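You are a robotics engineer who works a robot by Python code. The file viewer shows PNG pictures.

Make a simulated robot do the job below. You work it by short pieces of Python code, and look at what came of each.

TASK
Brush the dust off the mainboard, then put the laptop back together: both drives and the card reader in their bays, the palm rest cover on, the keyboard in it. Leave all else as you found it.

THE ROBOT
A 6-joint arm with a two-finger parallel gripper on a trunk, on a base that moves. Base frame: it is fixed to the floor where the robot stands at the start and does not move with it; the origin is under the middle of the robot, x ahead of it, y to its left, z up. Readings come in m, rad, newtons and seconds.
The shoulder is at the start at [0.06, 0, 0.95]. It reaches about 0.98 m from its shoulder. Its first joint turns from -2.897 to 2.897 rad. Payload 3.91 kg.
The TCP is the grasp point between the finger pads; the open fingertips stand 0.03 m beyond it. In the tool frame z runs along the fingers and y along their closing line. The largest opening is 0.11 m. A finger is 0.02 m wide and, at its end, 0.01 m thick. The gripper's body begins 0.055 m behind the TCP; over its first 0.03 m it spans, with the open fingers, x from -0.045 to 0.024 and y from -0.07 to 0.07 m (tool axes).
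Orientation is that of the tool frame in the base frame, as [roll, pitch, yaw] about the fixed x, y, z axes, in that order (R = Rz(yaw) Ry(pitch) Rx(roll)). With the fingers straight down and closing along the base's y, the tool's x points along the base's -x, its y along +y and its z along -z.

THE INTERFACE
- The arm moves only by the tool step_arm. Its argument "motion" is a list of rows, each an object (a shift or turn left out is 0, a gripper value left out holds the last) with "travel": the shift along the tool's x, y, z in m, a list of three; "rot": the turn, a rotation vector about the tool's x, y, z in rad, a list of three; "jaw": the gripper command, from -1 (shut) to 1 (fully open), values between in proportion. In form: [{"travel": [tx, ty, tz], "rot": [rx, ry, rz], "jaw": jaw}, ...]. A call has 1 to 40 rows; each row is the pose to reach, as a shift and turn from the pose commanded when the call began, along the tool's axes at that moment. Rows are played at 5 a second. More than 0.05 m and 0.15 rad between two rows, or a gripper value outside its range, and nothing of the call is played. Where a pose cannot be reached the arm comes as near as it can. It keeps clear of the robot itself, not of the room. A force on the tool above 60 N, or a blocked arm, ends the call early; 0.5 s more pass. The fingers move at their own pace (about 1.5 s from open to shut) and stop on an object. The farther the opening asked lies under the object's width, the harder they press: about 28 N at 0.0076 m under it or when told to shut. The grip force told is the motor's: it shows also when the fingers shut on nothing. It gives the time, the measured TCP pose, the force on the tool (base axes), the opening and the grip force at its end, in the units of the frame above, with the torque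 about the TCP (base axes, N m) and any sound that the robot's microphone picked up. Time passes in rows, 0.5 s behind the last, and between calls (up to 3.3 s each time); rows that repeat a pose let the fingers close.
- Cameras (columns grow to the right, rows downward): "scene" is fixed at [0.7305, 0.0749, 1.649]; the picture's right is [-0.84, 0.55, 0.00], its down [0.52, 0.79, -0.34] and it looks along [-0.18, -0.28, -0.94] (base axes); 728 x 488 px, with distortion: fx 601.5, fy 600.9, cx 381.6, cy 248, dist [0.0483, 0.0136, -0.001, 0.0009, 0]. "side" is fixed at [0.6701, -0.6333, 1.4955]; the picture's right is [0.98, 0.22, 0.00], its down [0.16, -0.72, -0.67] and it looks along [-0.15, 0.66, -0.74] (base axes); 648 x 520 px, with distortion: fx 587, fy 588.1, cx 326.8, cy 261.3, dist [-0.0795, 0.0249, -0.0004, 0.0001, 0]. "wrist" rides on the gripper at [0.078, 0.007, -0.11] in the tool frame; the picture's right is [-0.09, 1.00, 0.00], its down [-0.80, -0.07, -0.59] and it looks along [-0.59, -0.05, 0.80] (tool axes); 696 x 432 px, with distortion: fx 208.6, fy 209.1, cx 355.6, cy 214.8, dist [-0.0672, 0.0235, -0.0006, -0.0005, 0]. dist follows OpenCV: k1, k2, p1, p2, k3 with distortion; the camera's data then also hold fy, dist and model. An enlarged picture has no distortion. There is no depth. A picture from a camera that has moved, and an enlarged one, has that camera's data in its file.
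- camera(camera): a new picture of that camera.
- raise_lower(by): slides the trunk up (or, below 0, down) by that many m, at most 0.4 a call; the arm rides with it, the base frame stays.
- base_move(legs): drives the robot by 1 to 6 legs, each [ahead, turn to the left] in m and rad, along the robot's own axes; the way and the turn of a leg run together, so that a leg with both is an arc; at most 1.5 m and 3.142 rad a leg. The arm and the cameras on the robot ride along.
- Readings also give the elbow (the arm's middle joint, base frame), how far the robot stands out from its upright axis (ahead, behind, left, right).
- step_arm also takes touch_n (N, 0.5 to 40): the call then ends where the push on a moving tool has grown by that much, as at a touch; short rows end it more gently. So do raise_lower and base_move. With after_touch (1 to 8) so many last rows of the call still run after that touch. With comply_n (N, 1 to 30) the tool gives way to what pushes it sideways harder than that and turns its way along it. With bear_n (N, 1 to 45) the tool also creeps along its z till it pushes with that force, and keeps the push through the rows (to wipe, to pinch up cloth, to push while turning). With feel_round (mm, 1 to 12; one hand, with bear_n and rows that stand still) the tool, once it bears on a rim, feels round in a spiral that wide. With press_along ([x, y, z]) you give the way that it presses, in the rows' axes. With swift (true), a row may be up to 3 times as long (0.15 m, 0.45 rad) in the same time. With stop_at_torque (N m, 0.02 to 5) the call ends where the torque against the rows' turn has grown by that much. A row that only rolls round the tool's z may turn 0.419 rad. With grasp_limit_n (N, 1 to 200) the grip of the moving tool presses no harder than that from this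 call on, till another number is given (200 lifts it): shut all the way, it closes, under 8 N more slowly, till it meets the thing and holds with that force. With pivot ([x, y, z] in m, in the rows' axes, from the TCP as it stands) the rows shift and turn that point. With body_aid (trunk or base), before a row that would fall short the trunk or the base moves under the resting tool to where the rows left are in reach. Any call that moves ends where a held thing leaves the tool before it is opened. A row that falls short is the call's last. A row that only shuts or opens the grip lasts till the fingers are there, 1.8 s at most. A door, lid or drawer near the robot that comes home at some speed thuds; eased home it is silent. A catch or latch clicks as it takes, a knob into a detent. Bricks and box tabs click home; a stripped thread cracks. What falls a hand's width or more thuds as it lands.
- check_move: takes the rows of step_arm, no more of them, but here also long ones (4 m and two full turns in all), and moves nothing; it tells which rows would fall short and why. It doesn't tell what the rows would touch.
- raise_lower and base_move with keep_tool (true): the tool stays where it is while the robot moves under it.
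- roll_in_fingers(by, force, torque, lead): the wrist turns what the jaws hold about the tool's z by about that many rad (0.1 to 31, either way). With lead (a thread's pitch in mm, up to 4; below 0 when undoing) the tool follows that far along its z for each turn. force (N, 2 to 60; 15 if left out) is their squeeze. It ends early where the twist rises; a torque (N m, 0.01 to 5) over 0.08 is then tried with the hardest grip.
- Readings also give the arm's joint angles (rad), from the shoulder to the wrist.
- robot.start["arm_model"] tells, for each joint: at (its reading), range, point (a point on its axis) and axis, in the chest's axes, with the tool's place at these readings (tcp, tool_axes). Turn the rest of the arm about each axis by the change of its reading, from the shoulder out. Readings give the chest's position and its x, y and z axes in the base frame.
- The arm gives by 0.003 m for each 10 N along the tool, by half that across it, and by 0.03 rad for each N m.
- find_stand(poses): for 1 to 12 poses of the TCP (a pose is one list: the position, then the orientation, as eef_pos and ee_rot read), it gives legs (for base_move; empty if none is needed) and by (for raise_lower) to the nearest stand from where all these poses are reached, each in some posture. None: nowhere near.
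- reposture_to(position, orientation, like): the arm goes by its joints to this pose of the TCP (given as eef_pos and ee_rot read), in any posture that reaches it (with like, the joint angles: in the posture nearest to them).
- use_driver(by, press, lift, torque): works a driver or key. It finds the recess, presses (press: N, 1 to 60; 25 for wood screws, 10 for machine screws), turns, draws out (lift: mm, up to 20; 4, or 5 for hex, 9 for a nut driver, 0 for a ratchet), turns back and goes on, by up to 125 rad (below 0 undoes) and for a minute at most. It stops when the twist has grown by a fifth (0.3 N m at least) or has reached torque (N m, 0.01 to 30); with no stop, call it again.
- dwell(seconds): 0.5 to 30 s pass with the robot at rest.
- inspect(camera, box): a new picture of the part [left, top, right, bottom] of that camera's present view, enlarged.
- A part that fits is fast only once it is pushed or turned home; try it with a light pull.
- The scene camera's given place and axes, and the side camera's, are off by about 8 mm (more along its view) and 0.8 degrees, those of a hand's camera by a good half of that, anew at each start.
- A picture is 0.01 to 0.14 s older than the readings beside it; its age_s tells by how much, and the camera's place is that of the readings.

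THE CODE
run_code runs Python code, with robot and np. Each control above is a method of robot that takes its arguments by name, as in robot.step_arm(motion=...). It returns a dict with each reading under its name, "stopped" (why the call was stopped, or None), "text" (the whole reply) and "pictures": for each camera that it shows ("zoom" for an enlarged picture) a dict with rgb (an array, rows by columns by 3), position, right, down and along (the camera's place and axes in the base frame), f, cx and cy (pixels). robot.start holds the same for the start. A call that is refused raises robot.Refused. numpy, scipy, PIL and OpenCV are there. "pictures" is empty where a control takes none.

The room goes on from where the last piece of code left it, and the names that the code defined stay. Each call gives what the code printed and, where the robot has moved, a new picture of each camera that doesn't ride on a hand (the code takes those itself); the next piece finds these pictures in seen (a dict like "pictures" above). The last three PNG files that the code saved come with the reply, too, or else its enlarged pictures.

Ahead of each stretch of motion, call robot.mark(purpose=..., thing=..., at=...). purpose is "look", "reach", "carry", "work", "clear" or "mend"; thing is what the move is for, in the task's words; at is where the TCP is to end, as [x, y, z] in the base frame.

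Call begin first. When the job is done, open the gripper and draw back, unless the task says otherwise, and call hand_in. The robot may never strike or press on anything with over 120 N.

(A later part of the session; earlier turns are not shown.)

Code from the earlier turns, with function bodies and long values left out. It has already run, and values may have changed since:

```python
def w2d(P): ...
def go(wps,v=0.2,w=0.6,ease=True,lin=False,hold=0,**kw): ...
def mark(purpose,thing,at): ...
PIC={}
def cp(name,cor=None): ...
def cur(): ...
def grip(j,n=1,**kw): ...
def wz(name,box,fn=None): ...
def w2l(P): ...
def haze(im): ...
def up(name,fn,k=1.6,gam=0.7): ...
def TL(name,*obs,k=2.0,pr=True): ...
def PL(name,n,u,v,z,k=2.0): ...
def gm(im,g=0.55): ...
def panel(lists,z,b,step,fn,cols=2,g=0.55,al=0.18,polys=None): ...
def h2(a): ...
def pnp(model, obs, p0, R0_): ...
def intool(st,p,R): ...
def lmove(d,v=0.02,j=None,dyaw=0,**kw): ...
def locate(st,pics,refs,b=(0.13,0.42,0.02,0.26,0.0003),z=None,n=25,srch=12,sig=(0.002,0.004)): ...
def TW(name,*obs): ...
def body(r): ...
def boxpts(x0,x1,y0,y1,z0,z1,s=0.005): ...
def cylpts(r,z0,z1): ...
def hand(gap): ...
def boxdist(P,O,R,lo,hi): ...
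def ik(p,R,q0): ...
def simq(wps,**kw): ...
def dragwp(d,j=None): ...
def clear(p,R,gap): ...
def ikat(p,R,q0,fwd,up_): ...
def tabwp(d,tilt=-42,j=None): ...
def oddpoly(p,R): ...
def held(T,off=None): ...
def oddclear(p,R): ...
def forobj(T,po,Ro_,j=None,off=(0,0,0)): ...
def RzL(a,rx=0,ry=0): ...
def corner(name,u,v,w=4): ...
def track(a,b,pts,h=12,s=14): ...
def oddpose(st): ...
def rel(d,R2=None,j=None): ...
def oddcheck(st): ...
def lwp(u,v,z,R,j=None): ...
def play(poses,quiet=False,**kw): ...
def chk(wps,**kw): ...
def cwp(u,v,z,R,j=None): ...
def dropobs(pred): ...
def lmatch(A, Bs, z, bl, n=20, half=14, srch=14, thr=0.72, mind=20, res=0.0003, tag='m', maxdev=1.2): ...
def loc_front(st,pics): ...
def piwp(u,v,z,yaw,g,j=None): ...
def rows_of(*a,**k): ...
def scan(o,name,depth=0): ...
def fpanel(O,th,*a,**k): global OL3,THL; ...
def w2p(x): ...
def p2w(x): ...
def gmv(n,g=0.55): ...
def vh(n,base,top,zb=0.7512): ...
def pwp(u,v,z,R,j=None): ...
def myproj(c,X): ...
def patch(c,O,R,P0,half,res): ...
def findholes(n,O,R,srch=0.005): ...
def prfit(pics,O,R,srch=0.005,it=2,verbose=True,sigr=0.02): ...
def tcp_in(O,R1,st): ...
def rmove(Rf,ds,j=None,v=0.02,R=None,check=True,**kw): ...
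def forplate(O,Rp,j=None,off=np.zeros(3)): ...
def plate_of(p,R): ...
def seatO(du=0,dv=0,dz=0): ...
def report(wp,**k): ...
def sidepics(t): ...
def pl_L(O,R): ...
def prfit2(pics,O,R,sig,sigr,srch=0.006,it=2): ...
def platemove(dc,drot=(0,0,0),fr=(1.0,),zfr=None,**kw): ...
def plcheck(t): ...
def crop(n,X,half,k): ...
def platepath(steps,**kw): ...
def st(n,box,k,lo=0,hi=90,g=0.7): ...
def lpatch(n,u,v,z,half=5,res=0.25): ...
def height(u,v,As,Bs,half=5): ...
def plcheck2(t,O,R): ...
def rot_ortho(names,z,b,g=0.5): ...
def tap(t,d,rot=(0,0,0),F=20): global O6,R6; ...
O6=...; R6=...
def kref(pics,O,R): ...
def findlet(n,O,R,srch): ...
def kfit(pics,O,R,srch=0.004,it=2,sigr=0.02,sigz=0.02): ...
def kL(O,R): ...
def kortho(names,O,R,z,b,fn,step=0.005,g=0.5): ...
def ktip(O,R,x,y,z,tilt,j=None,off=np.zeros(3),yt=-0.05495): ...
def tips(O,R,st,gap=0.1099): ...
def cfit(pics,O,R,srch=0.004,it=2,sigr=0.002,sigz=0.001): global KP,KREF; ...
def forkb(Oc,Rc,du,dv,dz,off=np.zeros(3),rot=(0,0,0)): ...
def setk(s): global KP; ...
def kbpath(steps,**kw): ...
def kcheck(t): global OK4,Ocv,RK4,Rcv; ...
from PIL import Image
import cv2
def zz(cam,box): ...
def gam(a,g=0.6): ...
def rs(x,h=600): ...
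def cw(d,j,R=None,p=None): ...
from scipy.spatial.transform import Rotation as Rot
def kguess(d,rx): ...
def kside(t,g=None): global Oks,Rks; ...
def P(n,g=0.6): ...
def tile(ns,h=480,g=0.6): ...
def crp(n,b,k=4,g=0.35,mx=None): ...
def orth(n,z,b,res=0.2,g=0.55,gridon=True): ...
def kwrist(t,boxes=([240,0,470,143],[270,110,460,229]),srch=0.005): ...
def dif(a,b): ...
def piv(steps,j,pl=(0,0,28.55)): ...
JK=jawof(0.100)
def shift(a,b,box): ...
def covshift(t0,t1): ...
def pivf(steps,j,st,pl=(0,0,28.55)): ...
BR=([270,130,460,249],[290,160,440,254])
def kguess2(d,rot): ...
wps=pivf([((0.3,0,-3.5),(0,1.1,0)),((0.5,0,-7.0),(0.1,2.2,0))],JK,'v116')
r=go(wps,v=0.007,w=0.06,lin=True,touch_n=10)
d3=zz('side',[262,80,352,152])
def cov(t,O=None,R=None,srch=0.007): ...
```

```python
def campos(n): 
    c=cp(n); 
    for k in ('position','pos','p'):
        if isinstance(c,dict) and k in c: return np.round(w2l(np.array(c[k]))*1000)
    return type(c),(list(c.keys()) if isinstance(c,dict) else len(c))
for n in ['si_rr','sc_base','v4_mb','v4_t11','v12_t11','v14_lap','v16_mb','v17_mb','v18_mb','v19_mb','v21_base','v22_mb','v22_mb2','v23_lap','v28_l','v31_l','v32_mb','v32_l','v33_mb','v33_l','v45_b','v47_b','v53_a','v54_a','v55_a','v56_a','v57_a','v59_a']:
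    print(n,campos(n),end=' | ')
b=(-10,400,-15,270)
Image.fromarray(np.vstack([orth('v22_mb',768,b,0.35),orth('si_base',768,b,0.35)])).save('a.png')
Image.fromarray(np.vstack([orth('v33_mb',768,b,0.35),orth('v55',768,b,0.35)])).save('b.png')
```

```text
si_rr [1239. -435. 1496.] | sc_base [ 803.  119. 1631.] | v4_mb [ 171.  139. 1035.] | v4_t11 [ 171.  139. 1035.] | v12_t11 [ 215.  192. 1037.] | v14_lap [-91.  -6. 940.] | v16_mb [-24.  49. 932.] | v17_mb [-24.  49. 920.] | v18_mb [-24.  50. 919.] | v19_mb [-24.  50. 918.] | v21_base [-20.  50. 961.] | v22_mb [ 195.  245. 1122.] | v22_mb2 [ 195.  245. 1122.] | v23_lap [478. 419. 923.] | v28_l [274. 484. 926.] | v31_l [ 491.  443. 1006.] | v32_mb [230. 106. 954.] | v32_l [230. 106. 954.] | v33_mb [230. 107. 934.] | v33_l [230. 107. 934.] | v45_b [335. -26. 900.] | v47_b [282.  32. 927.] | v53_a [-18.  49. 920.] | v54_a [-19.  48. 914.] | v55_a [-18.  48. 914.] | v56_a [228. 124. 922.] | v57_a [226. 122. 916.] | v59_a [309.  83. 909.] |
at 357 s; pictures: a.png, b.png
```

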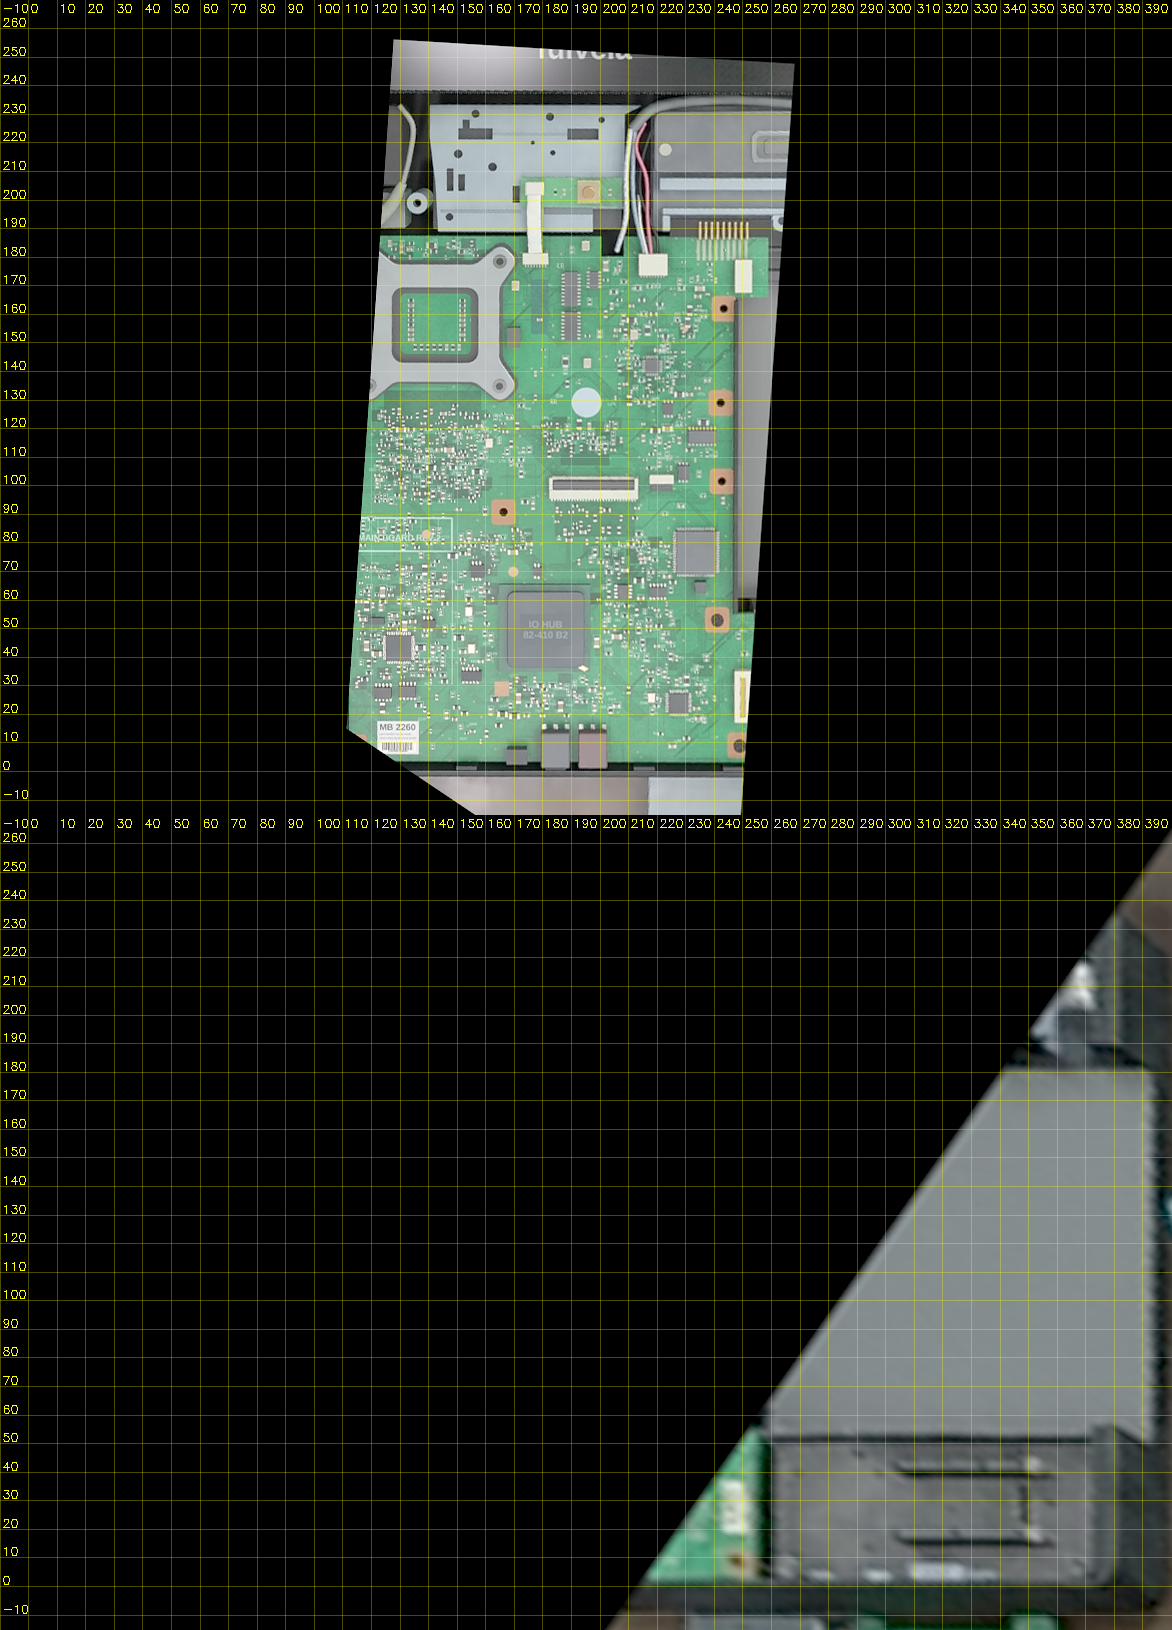

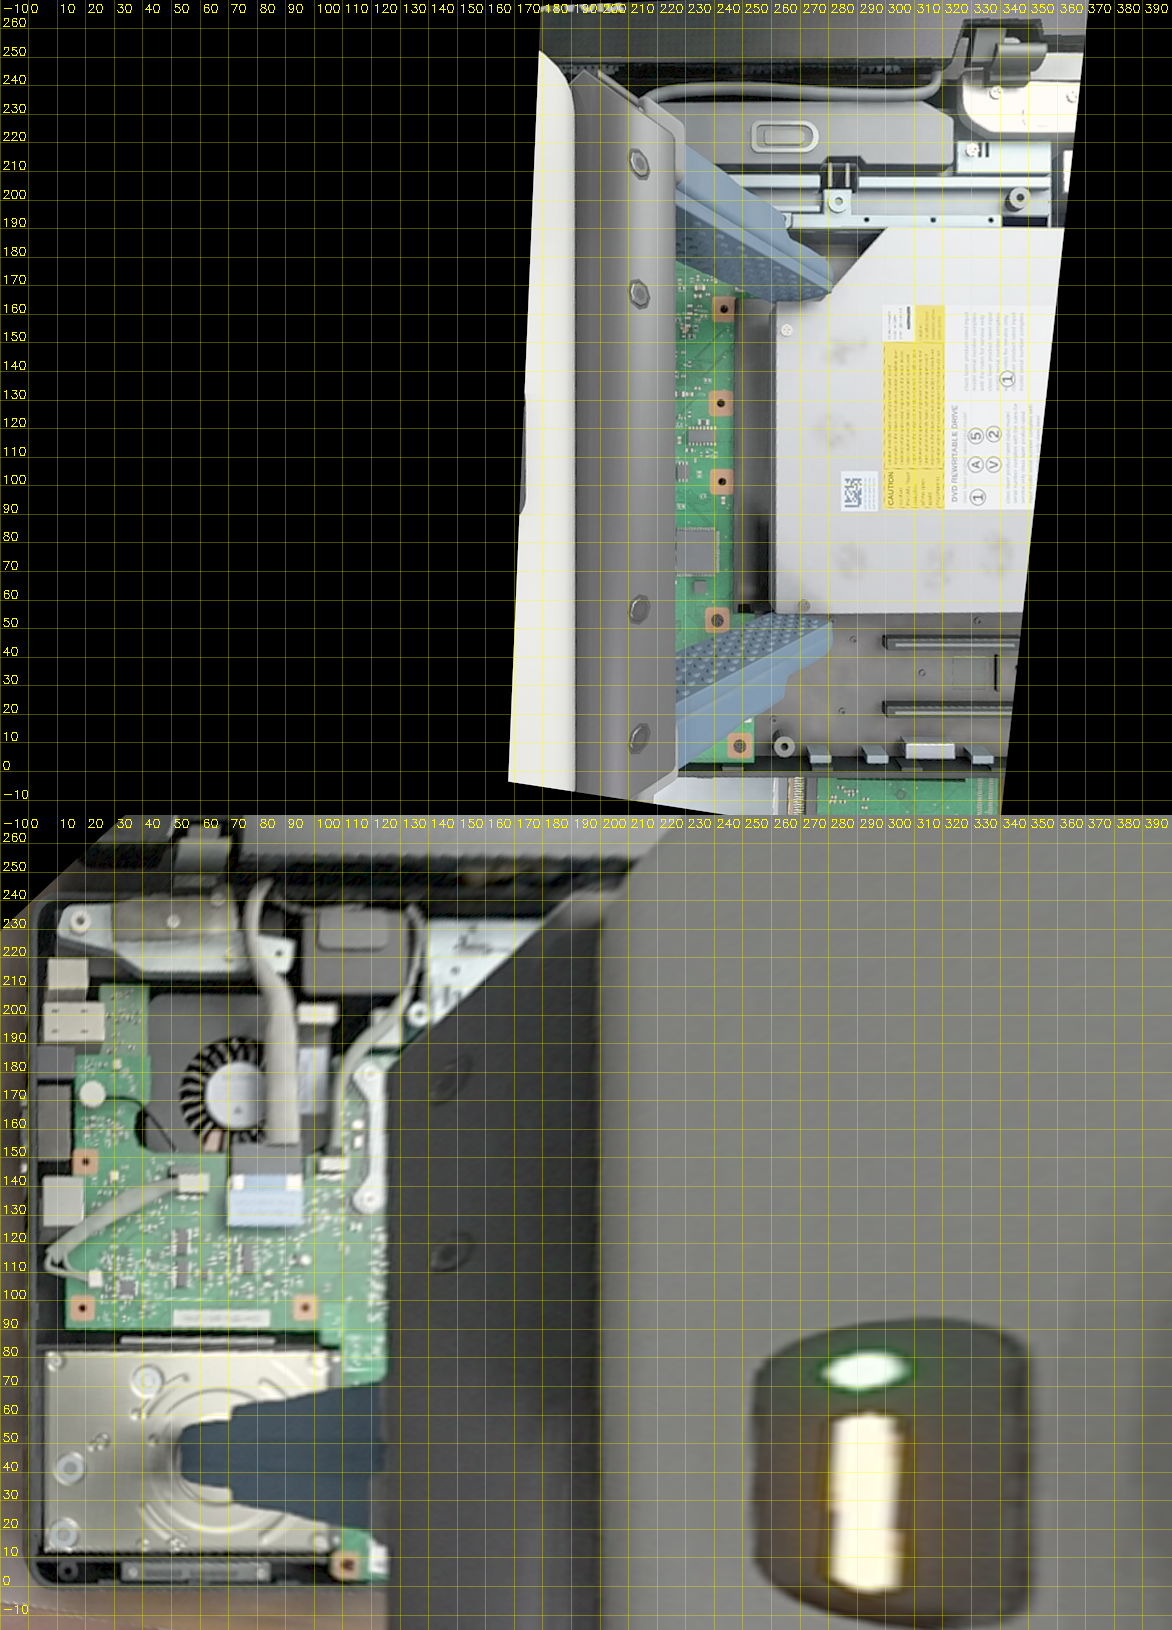

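```python
wps=pivf([((0,0,-5.0),(0,0.2,0))],JK,'v117')
r=go(wps,v=0.005,w=0.06,lin=True,touch_n=6,grasp_limit_n=3)
kside('118',kguess2([9.5,-3.9,-0.3],[-0.6,0.3,-0.2]))
_=kwrist('118',boxes=BR)
sidepics('118'); Oc8,Rc8=cov('118')
d3=zz('side',[262,80,352,152]); Image.fromarray(gam(d3['rgb'])).save('b.png')
```

```text
t 357.9 cmd [0.4775 0.2056 0.8065] [50.1 -0.1 -0.1] | fk [0.4764 0.2063 0.8089] [50.1 -0.1 -0.2] | read [0.4778 0.2063 0.8098] 
   F [1.1 2.1 4.7] T [-0.19  0.    0.03] gap 0.1079 grip 2.5 q [-0.007, 0.86, 0.0, 1.89, -0.01, 0.389, -1.016] stop: None []
60 obs med px 0.15
side: kb in tray [ 9.4  -3.4  -0.36] [-0.5   0.31 -0.06]
18 obs med px 0.09
front in kb [144.31 -54.98   0.07] in tray [153.65 -58.53  -0.18]
mid in kb [144.48  -0.03   0.2 ] in tray [153.87  -3.58  -0.53]
rear in kb [144.65  54.91   0.34] in tray [154.1   51.37  -0.88]
hand axes in cover: x [ 1.     -0.0041 -0.0002] y [-0.0041 -1.      0.0063]
14 obs med px 0.3
118 cover centre shift [-1.66 -2.54 -0.73] rot [-0.51  0.36 -0.24]
at 358 s; pictures: scene, side, b.png
```

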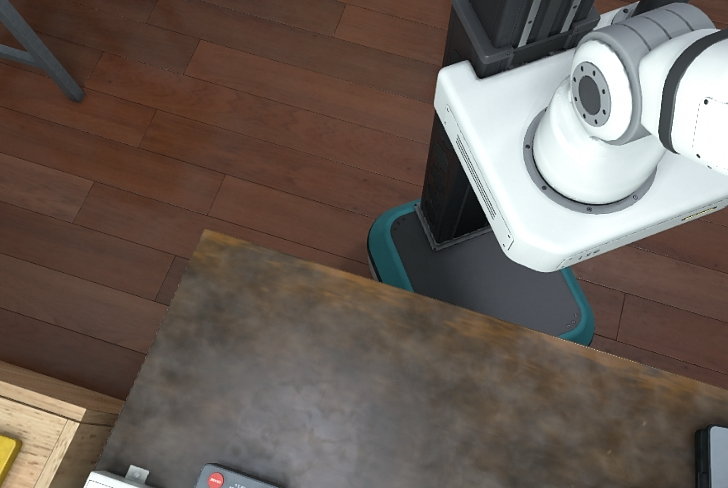

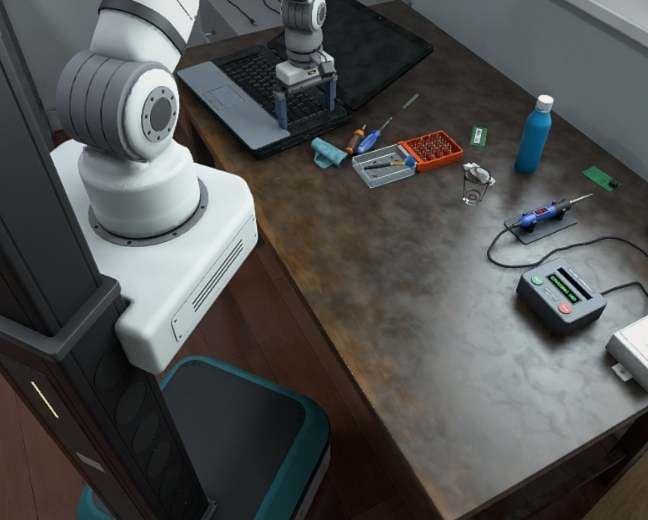

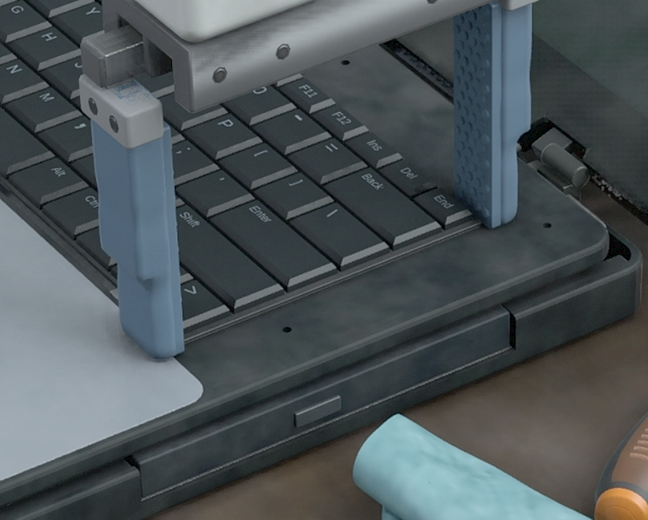

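```python
wps=pivf([((0,0,0.3),(0,0,0)),((0,0.3,4.0),(0.5,0.1,0)),((-9.65,3.3,3.5),(0.5,0.1,-0.24))],-1,'v118')
mark('carry','keyboard',wps[-1][0])
r=grip(-1,n=2,grasp_limit_n=200)
r=go(wps,v=0.012,w=0.08,lin=True)
kside('119',kguess2([-0.2,0.5,2.5],[0,0,-0.3]))
_=kwrist('119',boxes=BR)
sidepics('119'); Oc9,Rc9=cov('119')
d3=zz('side',[200,45,352,152]); Image.fromarray(gam(d3['rgb'])).resize((1296,1040),Image.LANCZOS).save('b.png')
Image.fromarray(P('v119_a')).save('a.png')
```

```text
t 358.7 cmd [0.4775 0.2056 0.8065] [50.1 -0.1 -0.1] | fk [0.4774 0.2065 0.8089] [50.  -0.2 -0.2] | read [0.4778 0.2063 0.8098] 
   F [ 0.1 -0.8  3.7] T [-0.18  0.    0.05] gap 0.1072 grip 26.7 q [-0.005, 0.86, 0.0, 1.89, -0.01, 0.391, -1.016] stop: None ['mean force: [0.41, -0.14, 3.64]']
t 360.8 cmd [0.4665 0.208  0.8124] [49.9  0.4 -0.4] | fk [0.4683 0.208  0.8122] [50.   0.4 -0.6] | read [0.4681 0.2077 0.8129] 
   F [-0.3 -0.1 -2.7] T [ 0.03 -0.19  0.01] gap 0.1072 grip 26.1 q [-0.019, 0.857, 0.0, 1.878, -0.023, 0.394, -0.99] stop: None []
57 obs med px 0.14
side: kb in tray [0.13 0.52 4.45] [ 0.27  0.49 -0.14]
18 obs med px 0.08
front in kb [144.38 -54.94   0.2 ] in tray [144.38 -54.76   3.55]
mid in kb [144.5    0.01   0.27] in tray [144.63   0.19   3.89]
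rear in kb [144.62  54.96   0.34] in tray [144.88  55.14   4.22]
hand axes in cover: x [ 1.     -0.0046 -0.0015] y [-0.0046 -1.     -0.006 ]
14 obs med px 0.27
119 cover centre shift [-1.78 -2.56 -0.84] rot [-0.11  0.05 -0.22]
at 361 s; pictures: scene, side, b.png, a.png
```

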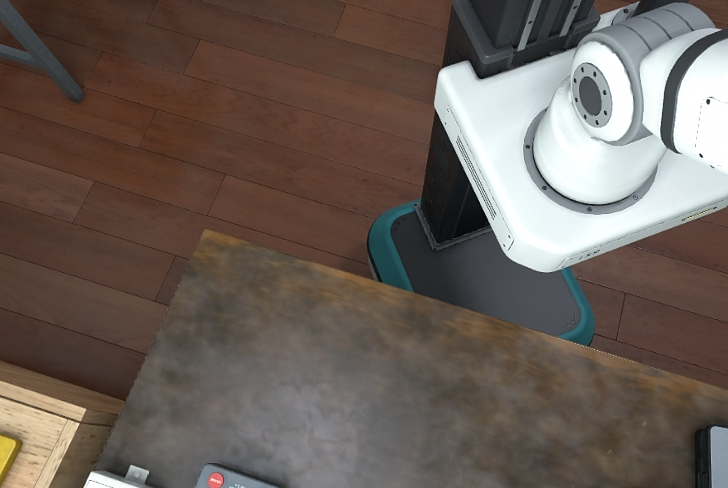

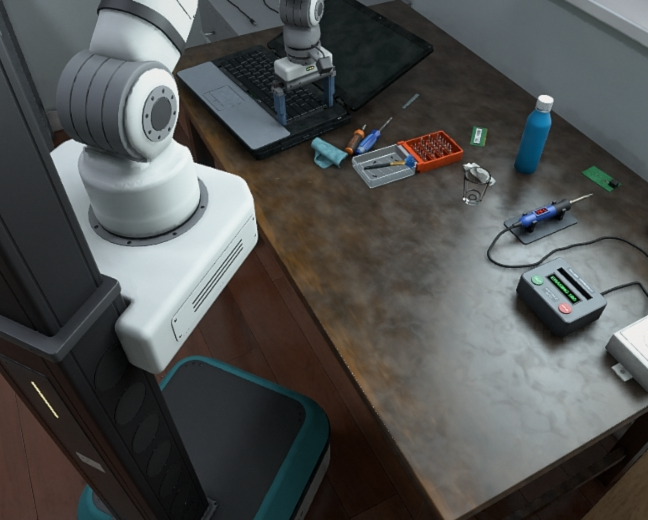

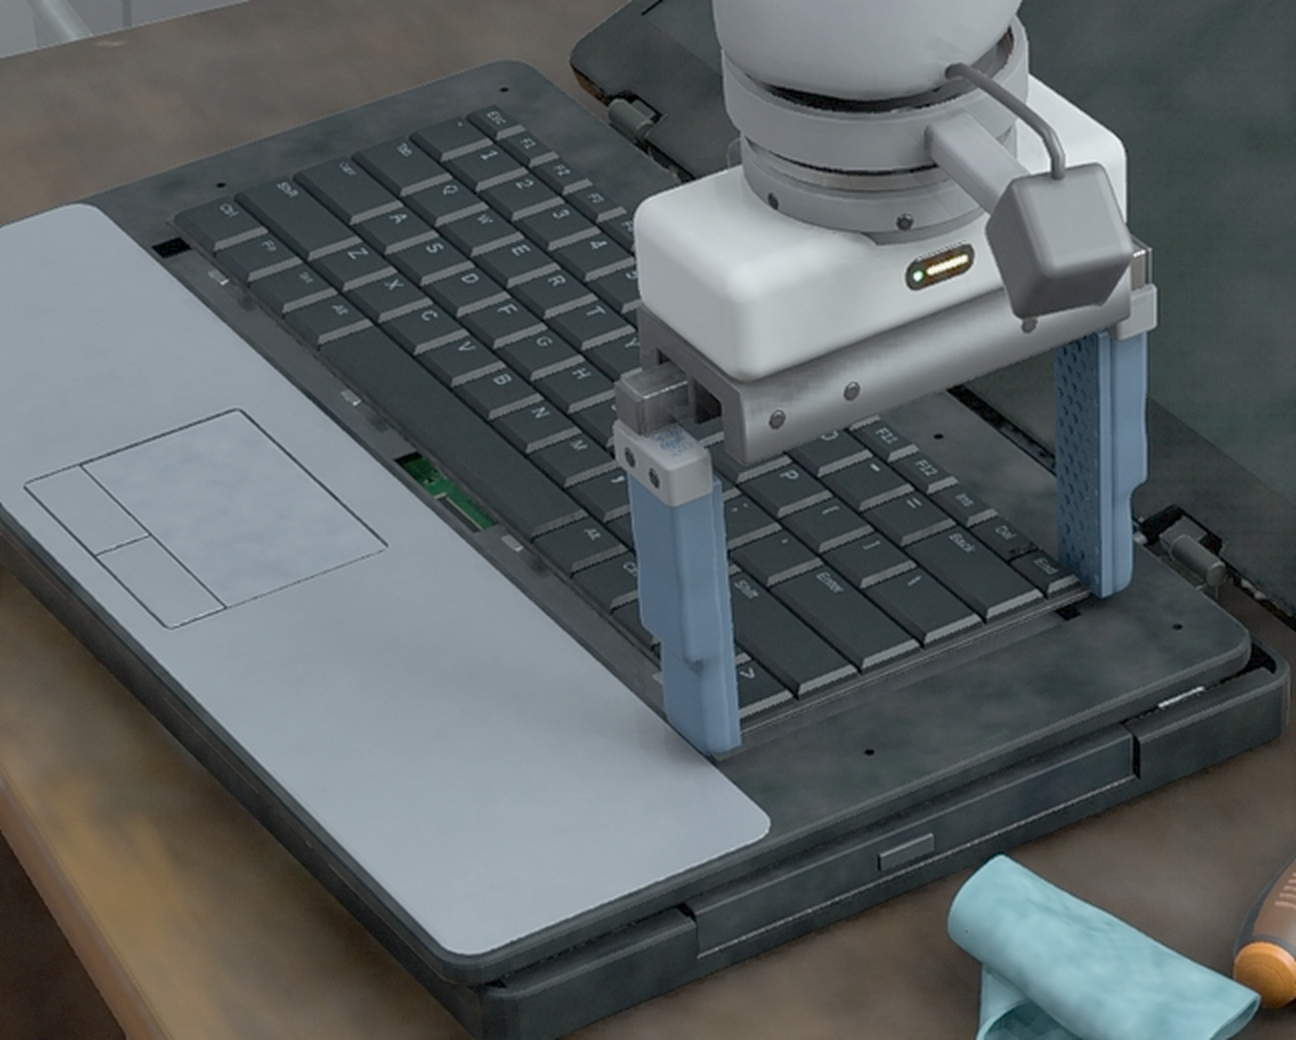

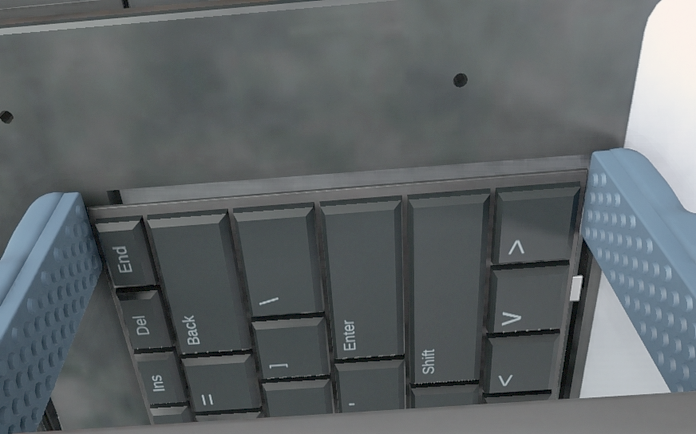

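```python
wps=pivf([((-0.7,-0.2,-3.2),(0,-0.5,-0.12))],-1,'v119')
r=go(wps,v=0.006,w=0.04,lin=True,touch_n=3)
kside('120',kguess2([-0.3,0.3,0.3],[0.2,0,-0.25]))
Ow,Rw,_,_=kwrist('120',boxes=BR)
wz('v120_e',[285,160,440,200])
zc=w2l(O6+R6@np.array([0.343,0.16,0.00875]))[2]*1000
print(zc)
Image.fromarray(P('v120_e')).resize((1392,868),Image.LANCZOS).save('a.png')
out=cfit(['v120_a'],Oc9,Rc9,0.005)
print('wrist kb in cover',np.round(out[1].T@(Ow-out[0])*1000-[192.3,158.55,8.75],2))
```

```text
t 362.4 cmd [0.4674 0.2078 0.809 ] [49.9  0.1 -0.9] | fk [0.4682 0.2082 0.8096] [50.   0.2 -0.8] | read [0.4687 0.2077 0.8095] 
   F [ 0.9 -0.3 -1.5] T [ 0.03 -0.2  -0.04] gap 0.1072 grip 26.7 q [-0.021, 0.864, 0.0, 1.873, -0.035, 0.396, -0.977] stop: None []
59 obs med px 0.16
side: kb in tray [0.75 0.71 0.93] [ 0.27  0.14 -0.12]
18 obs med px 0.07
front in kb [144.37 -54.95   0.17] in tray [145.   -54.53   0.89]
mid in kb [144.49   0.     0.25] in tray [145.24   0.41   1.23]
rear in kb [144.62  54.95   0.34] in tray [145.49  55.36   1.57]
hand axes in cover: x [ 1.     -0.0044  0.0039] y [-0.0044 -1.     -0.0063]
782.3517043835225
1 obs med px 0.0
wrist kb in cover [ 0.16  4.64 -0.57]
at 362 s; pictures: scene, side, a.png
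```

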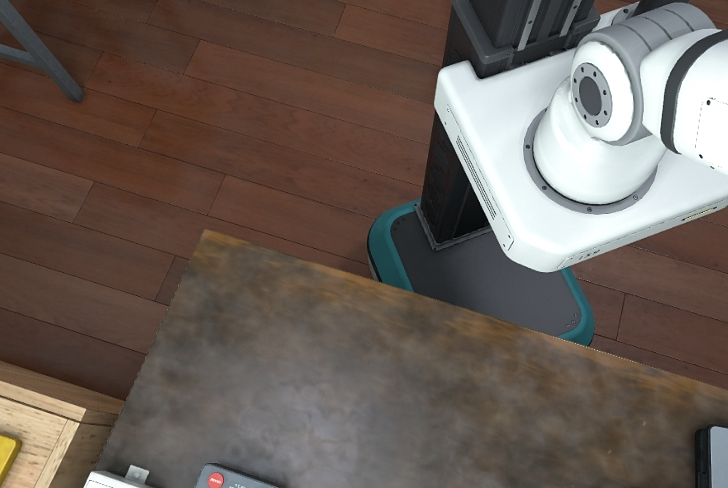

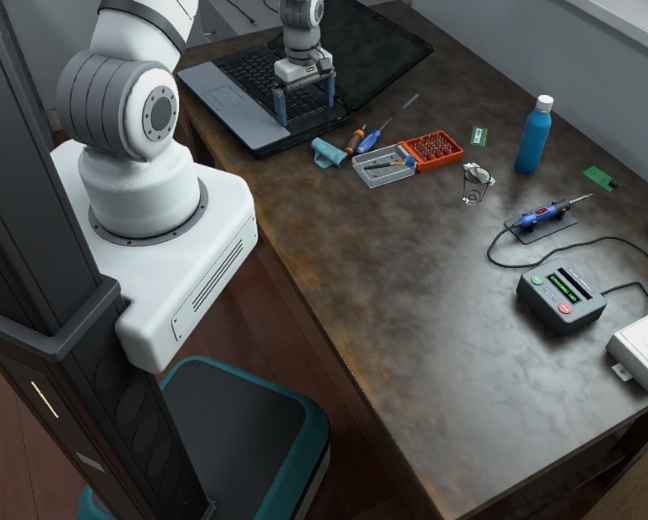

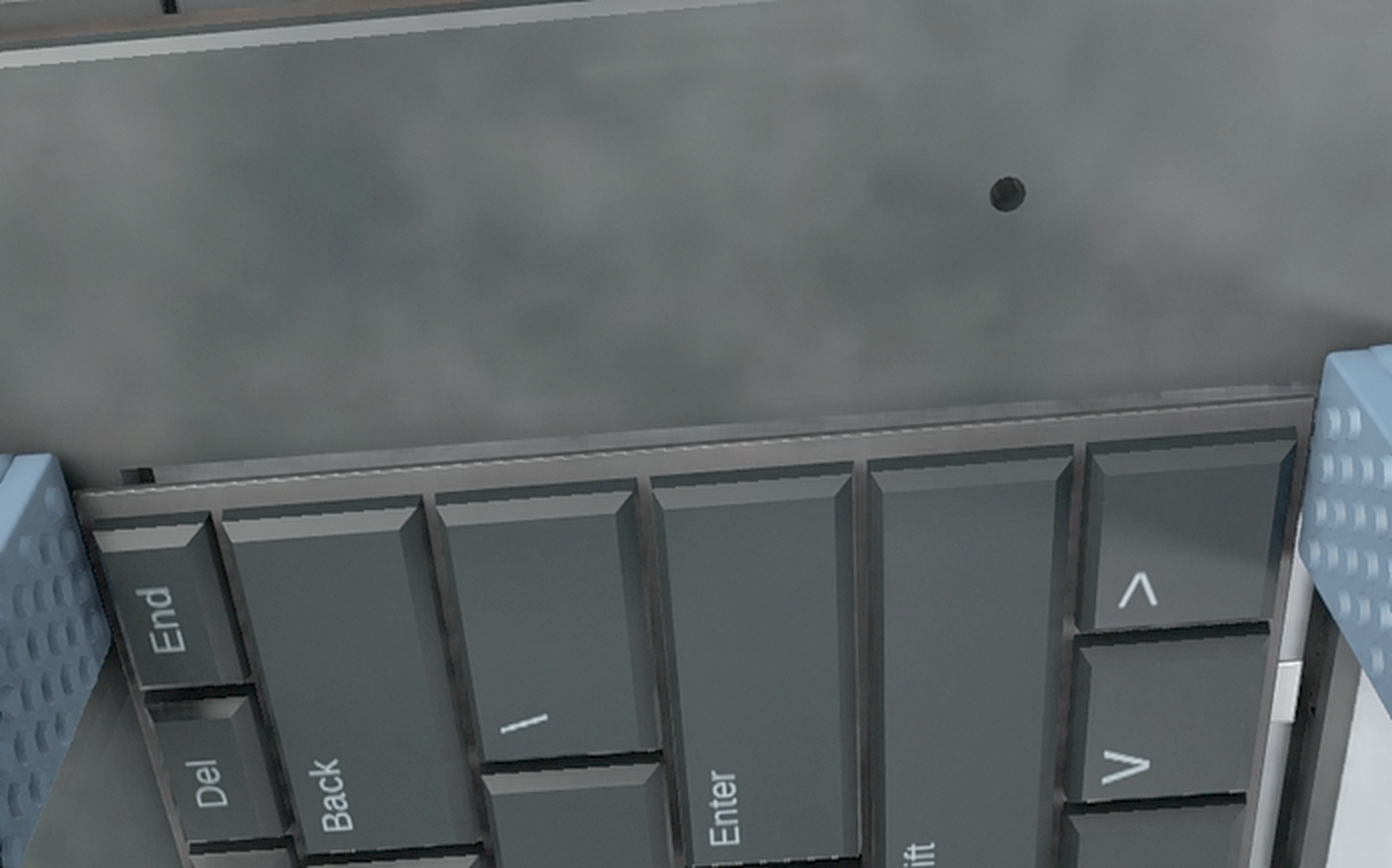

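```python
mark('clear','keyboard',w2d(cur()[0]))
r=grip(1,n=3)
kside('121',kguess2([0.3,0.6,-2.4],[2.3,0,-0.2]))
Ow,Rw,_,_=kwrist('121',boxes=BR)
wz('v121_e',[285,160,440,200])
Image.fromarray(P('v121_e')).resize((1392,868),Image.LANCZOS).save('a.png')
sidepics('121'); Oc1,Rc1=cov('121')
d3=zz('side',[200,45,352,152]); Image.fromarray(gam(d3['rgb'])).resize((1296,1040),Image.LANCZOS).save('b.png')
```

```text
t 363.2 cmd [0.4674 0.2078 0.809 ] [49.9  0.1 -0.9] | fk [0.4676 0.209  0.8101] [50.1  0.3 -0.8] | read [0.4686 0.2079 0.8092] 
   F [ 0.5  0.3 -0.2] T [ 0.   -0.03  0.01] gap 0.1099 grip 0.0 q [-0.021, 0.864, 0.0, 1.871, -0.037, 0.396, -0.977] stop: None ['mean force: [-0.2, -0.01, -0.22]']
63 obs med px 0.15
side: kb in tray [ 0.99  1.58 -2.26] [ 2.26  0.03 -0.14]
17 obs med px 0.06
front in kb [144.12 -55.38   4.76] in tray [144.98 -54.28   0.62]
mid in kb [144.23  -0.46   2.92] in tray [145.21   0.67   0.95]
rear in kb [144.33  54.46   1.09] in tray [145.45  55.61   1.28]
hand axes in cover: x [ 1.     -0.0043  0.0049] y [-0.0043 -1.     -0.0061]
14 obs med px 0.26
121 cover centre shift [-1.97 -2.8  -0.93] rot [-0.15  0.09 -0.33]
at 363 s; pictures: scene, side, a.png, b.png
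```

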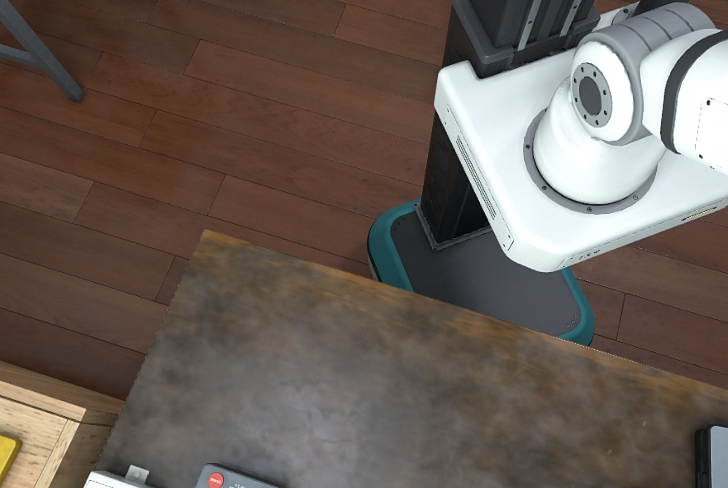

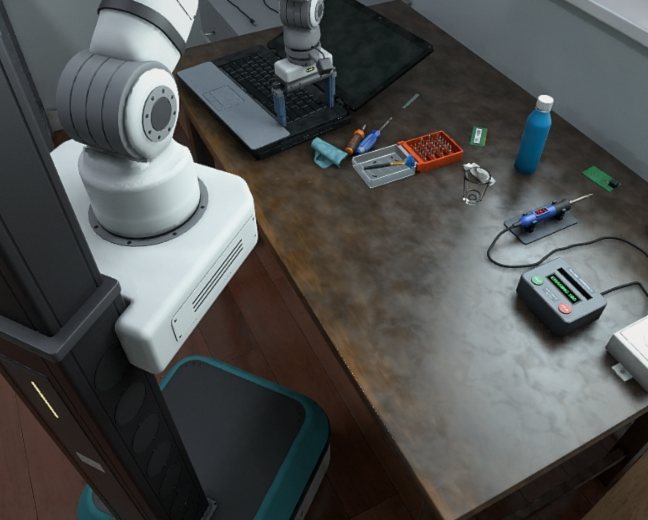

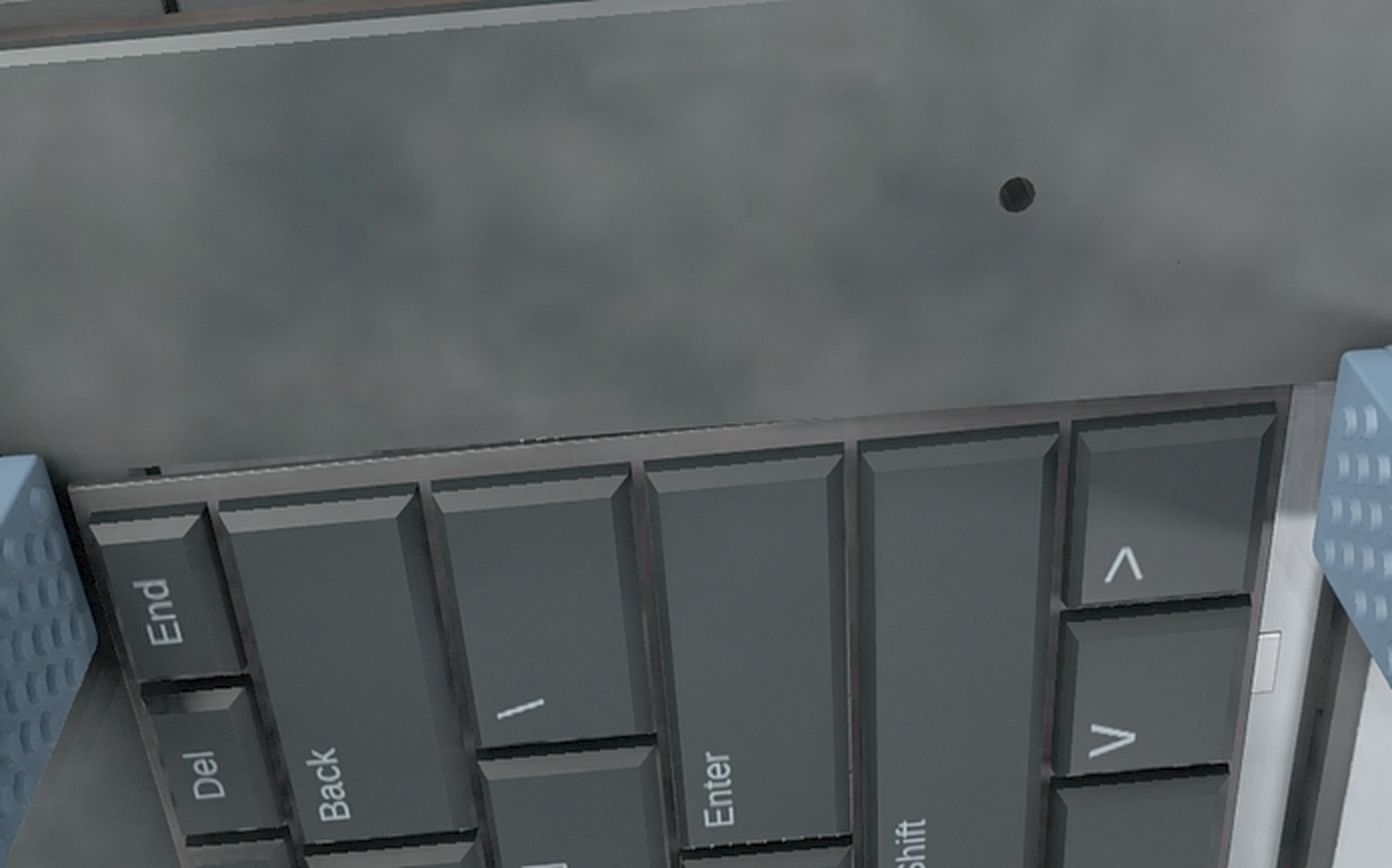

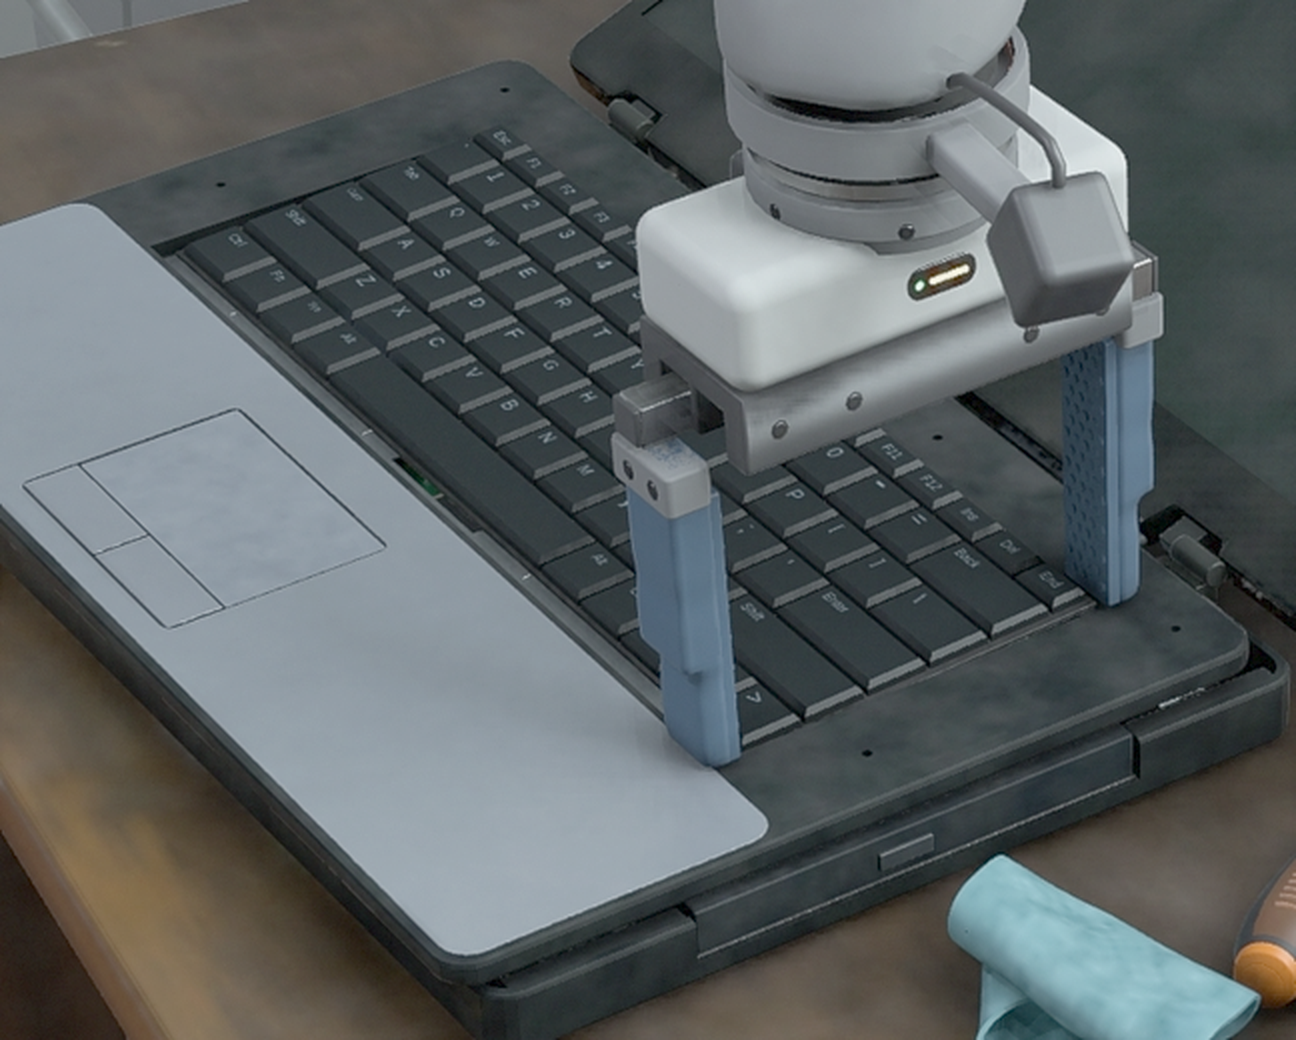

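```python
wz('v121_s',[405,180,445,225])
a=PIC['v121_s']['rgb'].astype(float)
Image.fromarray((255*np.clip(a/110,0,1)**0.6).astype(np.uint8)).resize((1392,868),Image.LANCZOS).save('a.png')
# front wall, rectified on its own plane, from the earlier pictures of the empty tray
def wall(n,O,R,x0,x1,vw=103.7,res=0.1,z0=2,z1=10):
    xs=np.arange(x0,x1,res); zs=np.arange(z1,z0,-res); X,Z=np.meshgrid(xs,zs)
    Pp=np.stack([X.ravel(),np.full(X.size,vw),Z.ravel()],1)/1000
    px=myproj(cp(n),Pp@R.T+O)[0].reshape(X.shape+(2,)).astype(np.float32)
    im=cv2.remap(PIC[n]['rgb'],px[...,0],px[...,1],cv2.INTER_CUBIC).astype(float)
    im=(255*np.clip(im/80,0,1)**0.6).astype(np.uint8).copy()
    for x in range(int(np.ceil(x0/10)*10),int(x1),10):
        i=int((x-x0)/res); im[:8,i]=(255,0,0); cv2.putText(im,str(x),(i+2,12),0,0.4,(255,0,0),1)
    return im
rows=[wall('v81_w',O6,R6,220,350),wall('v81_w2',O6,R6,130,260),wall('v82_p',O6,R6,30,160),wall('v121_s',Oc1,Rc1,220,350),wall('v121_e',Oc1,Rc1,220,350)]
Image.fromarray(np.vstack(rows)).save('b.png')
```

```text
at 363 s; pictures: a.png, b.png
```

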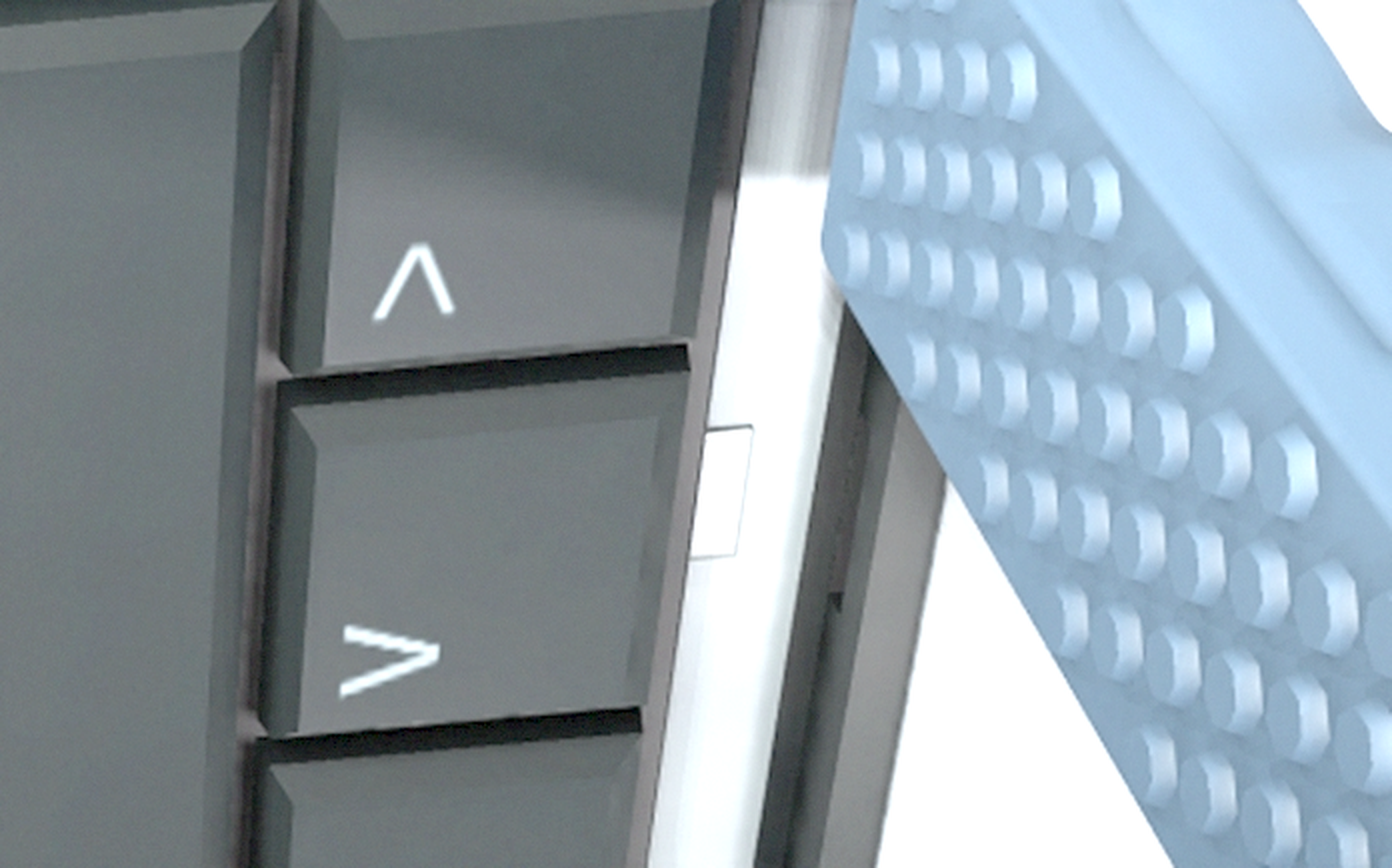

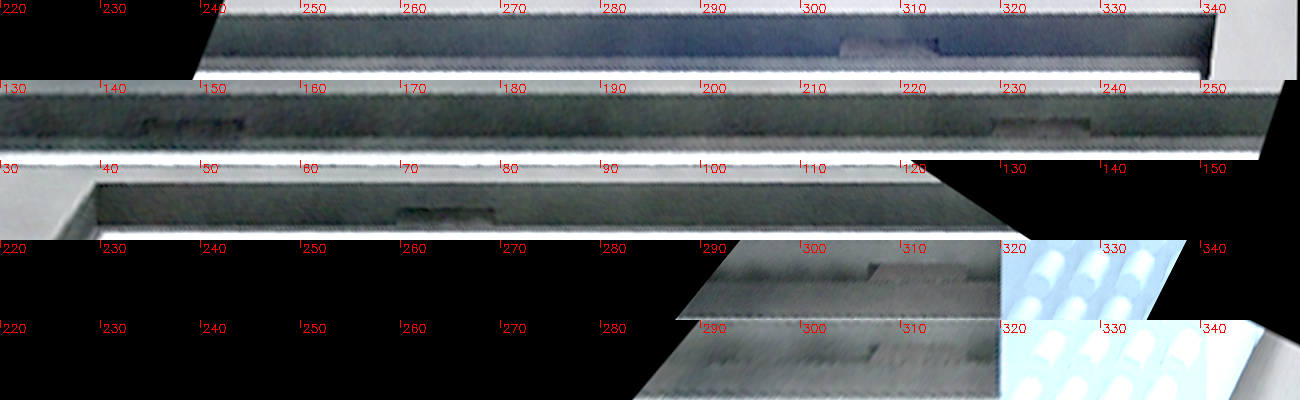

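```python
wps=pivf([((-1,0.3,5),(0,0,0)),((-20,1.5,8),(-0.1,0.1,0)),((-125,2.3,8),(-0.35,0.3,0)),((-144,2.4,2.2),(-0.35,0.3,0))],1,'v121')
mark('reach','keyboard',wps[-1][0])
print(chk(wps))
r=go(wps,v=0.08,hold=1)
kside('122')
_=kwrist('122')
```

```text
every row is in reach
True
t 365.9 cmd [0.3247 0.1923 0.8123] [50.1  0.2 -0.4] | fk [0.3249 0.1931 0.8131] [50.1  0.3 -0.5] | read [0.3261 0.1925 0.8145] 
   F [ 0.  -0.1  0.5] T [ 0.01  0.03 -0.01] gap 0.1099 grip 0.1 q [-0.22, 0.988, 0.0, 1.534, -0.017, 0.611, -0.798] stop: None []
78 obs med px 0.11
side: kb in tray [ 0.88  1.63 -2.18] [ 2.25  0.03 -0.13]
33 obs med px 0.12
front in kb [  0.26 -51.95   7.86] in tray [  1.03 -50.59   4.04]
mid in kb [0.39 2.96 5.91] in tray [1.28 4.36 4.24]
rear in kb [ 0.52 57.88  3.96] in tray [ 1.54 59.31  4.44]
hand axes in cover: x [ 1.     -0.0046 -0.0006] y [-0.0046 -1.     -0.0037]
at 366 s; pictures: scene, side, 1151_zoom.png, 1153_zoom.png, 1154_zoom.png
```

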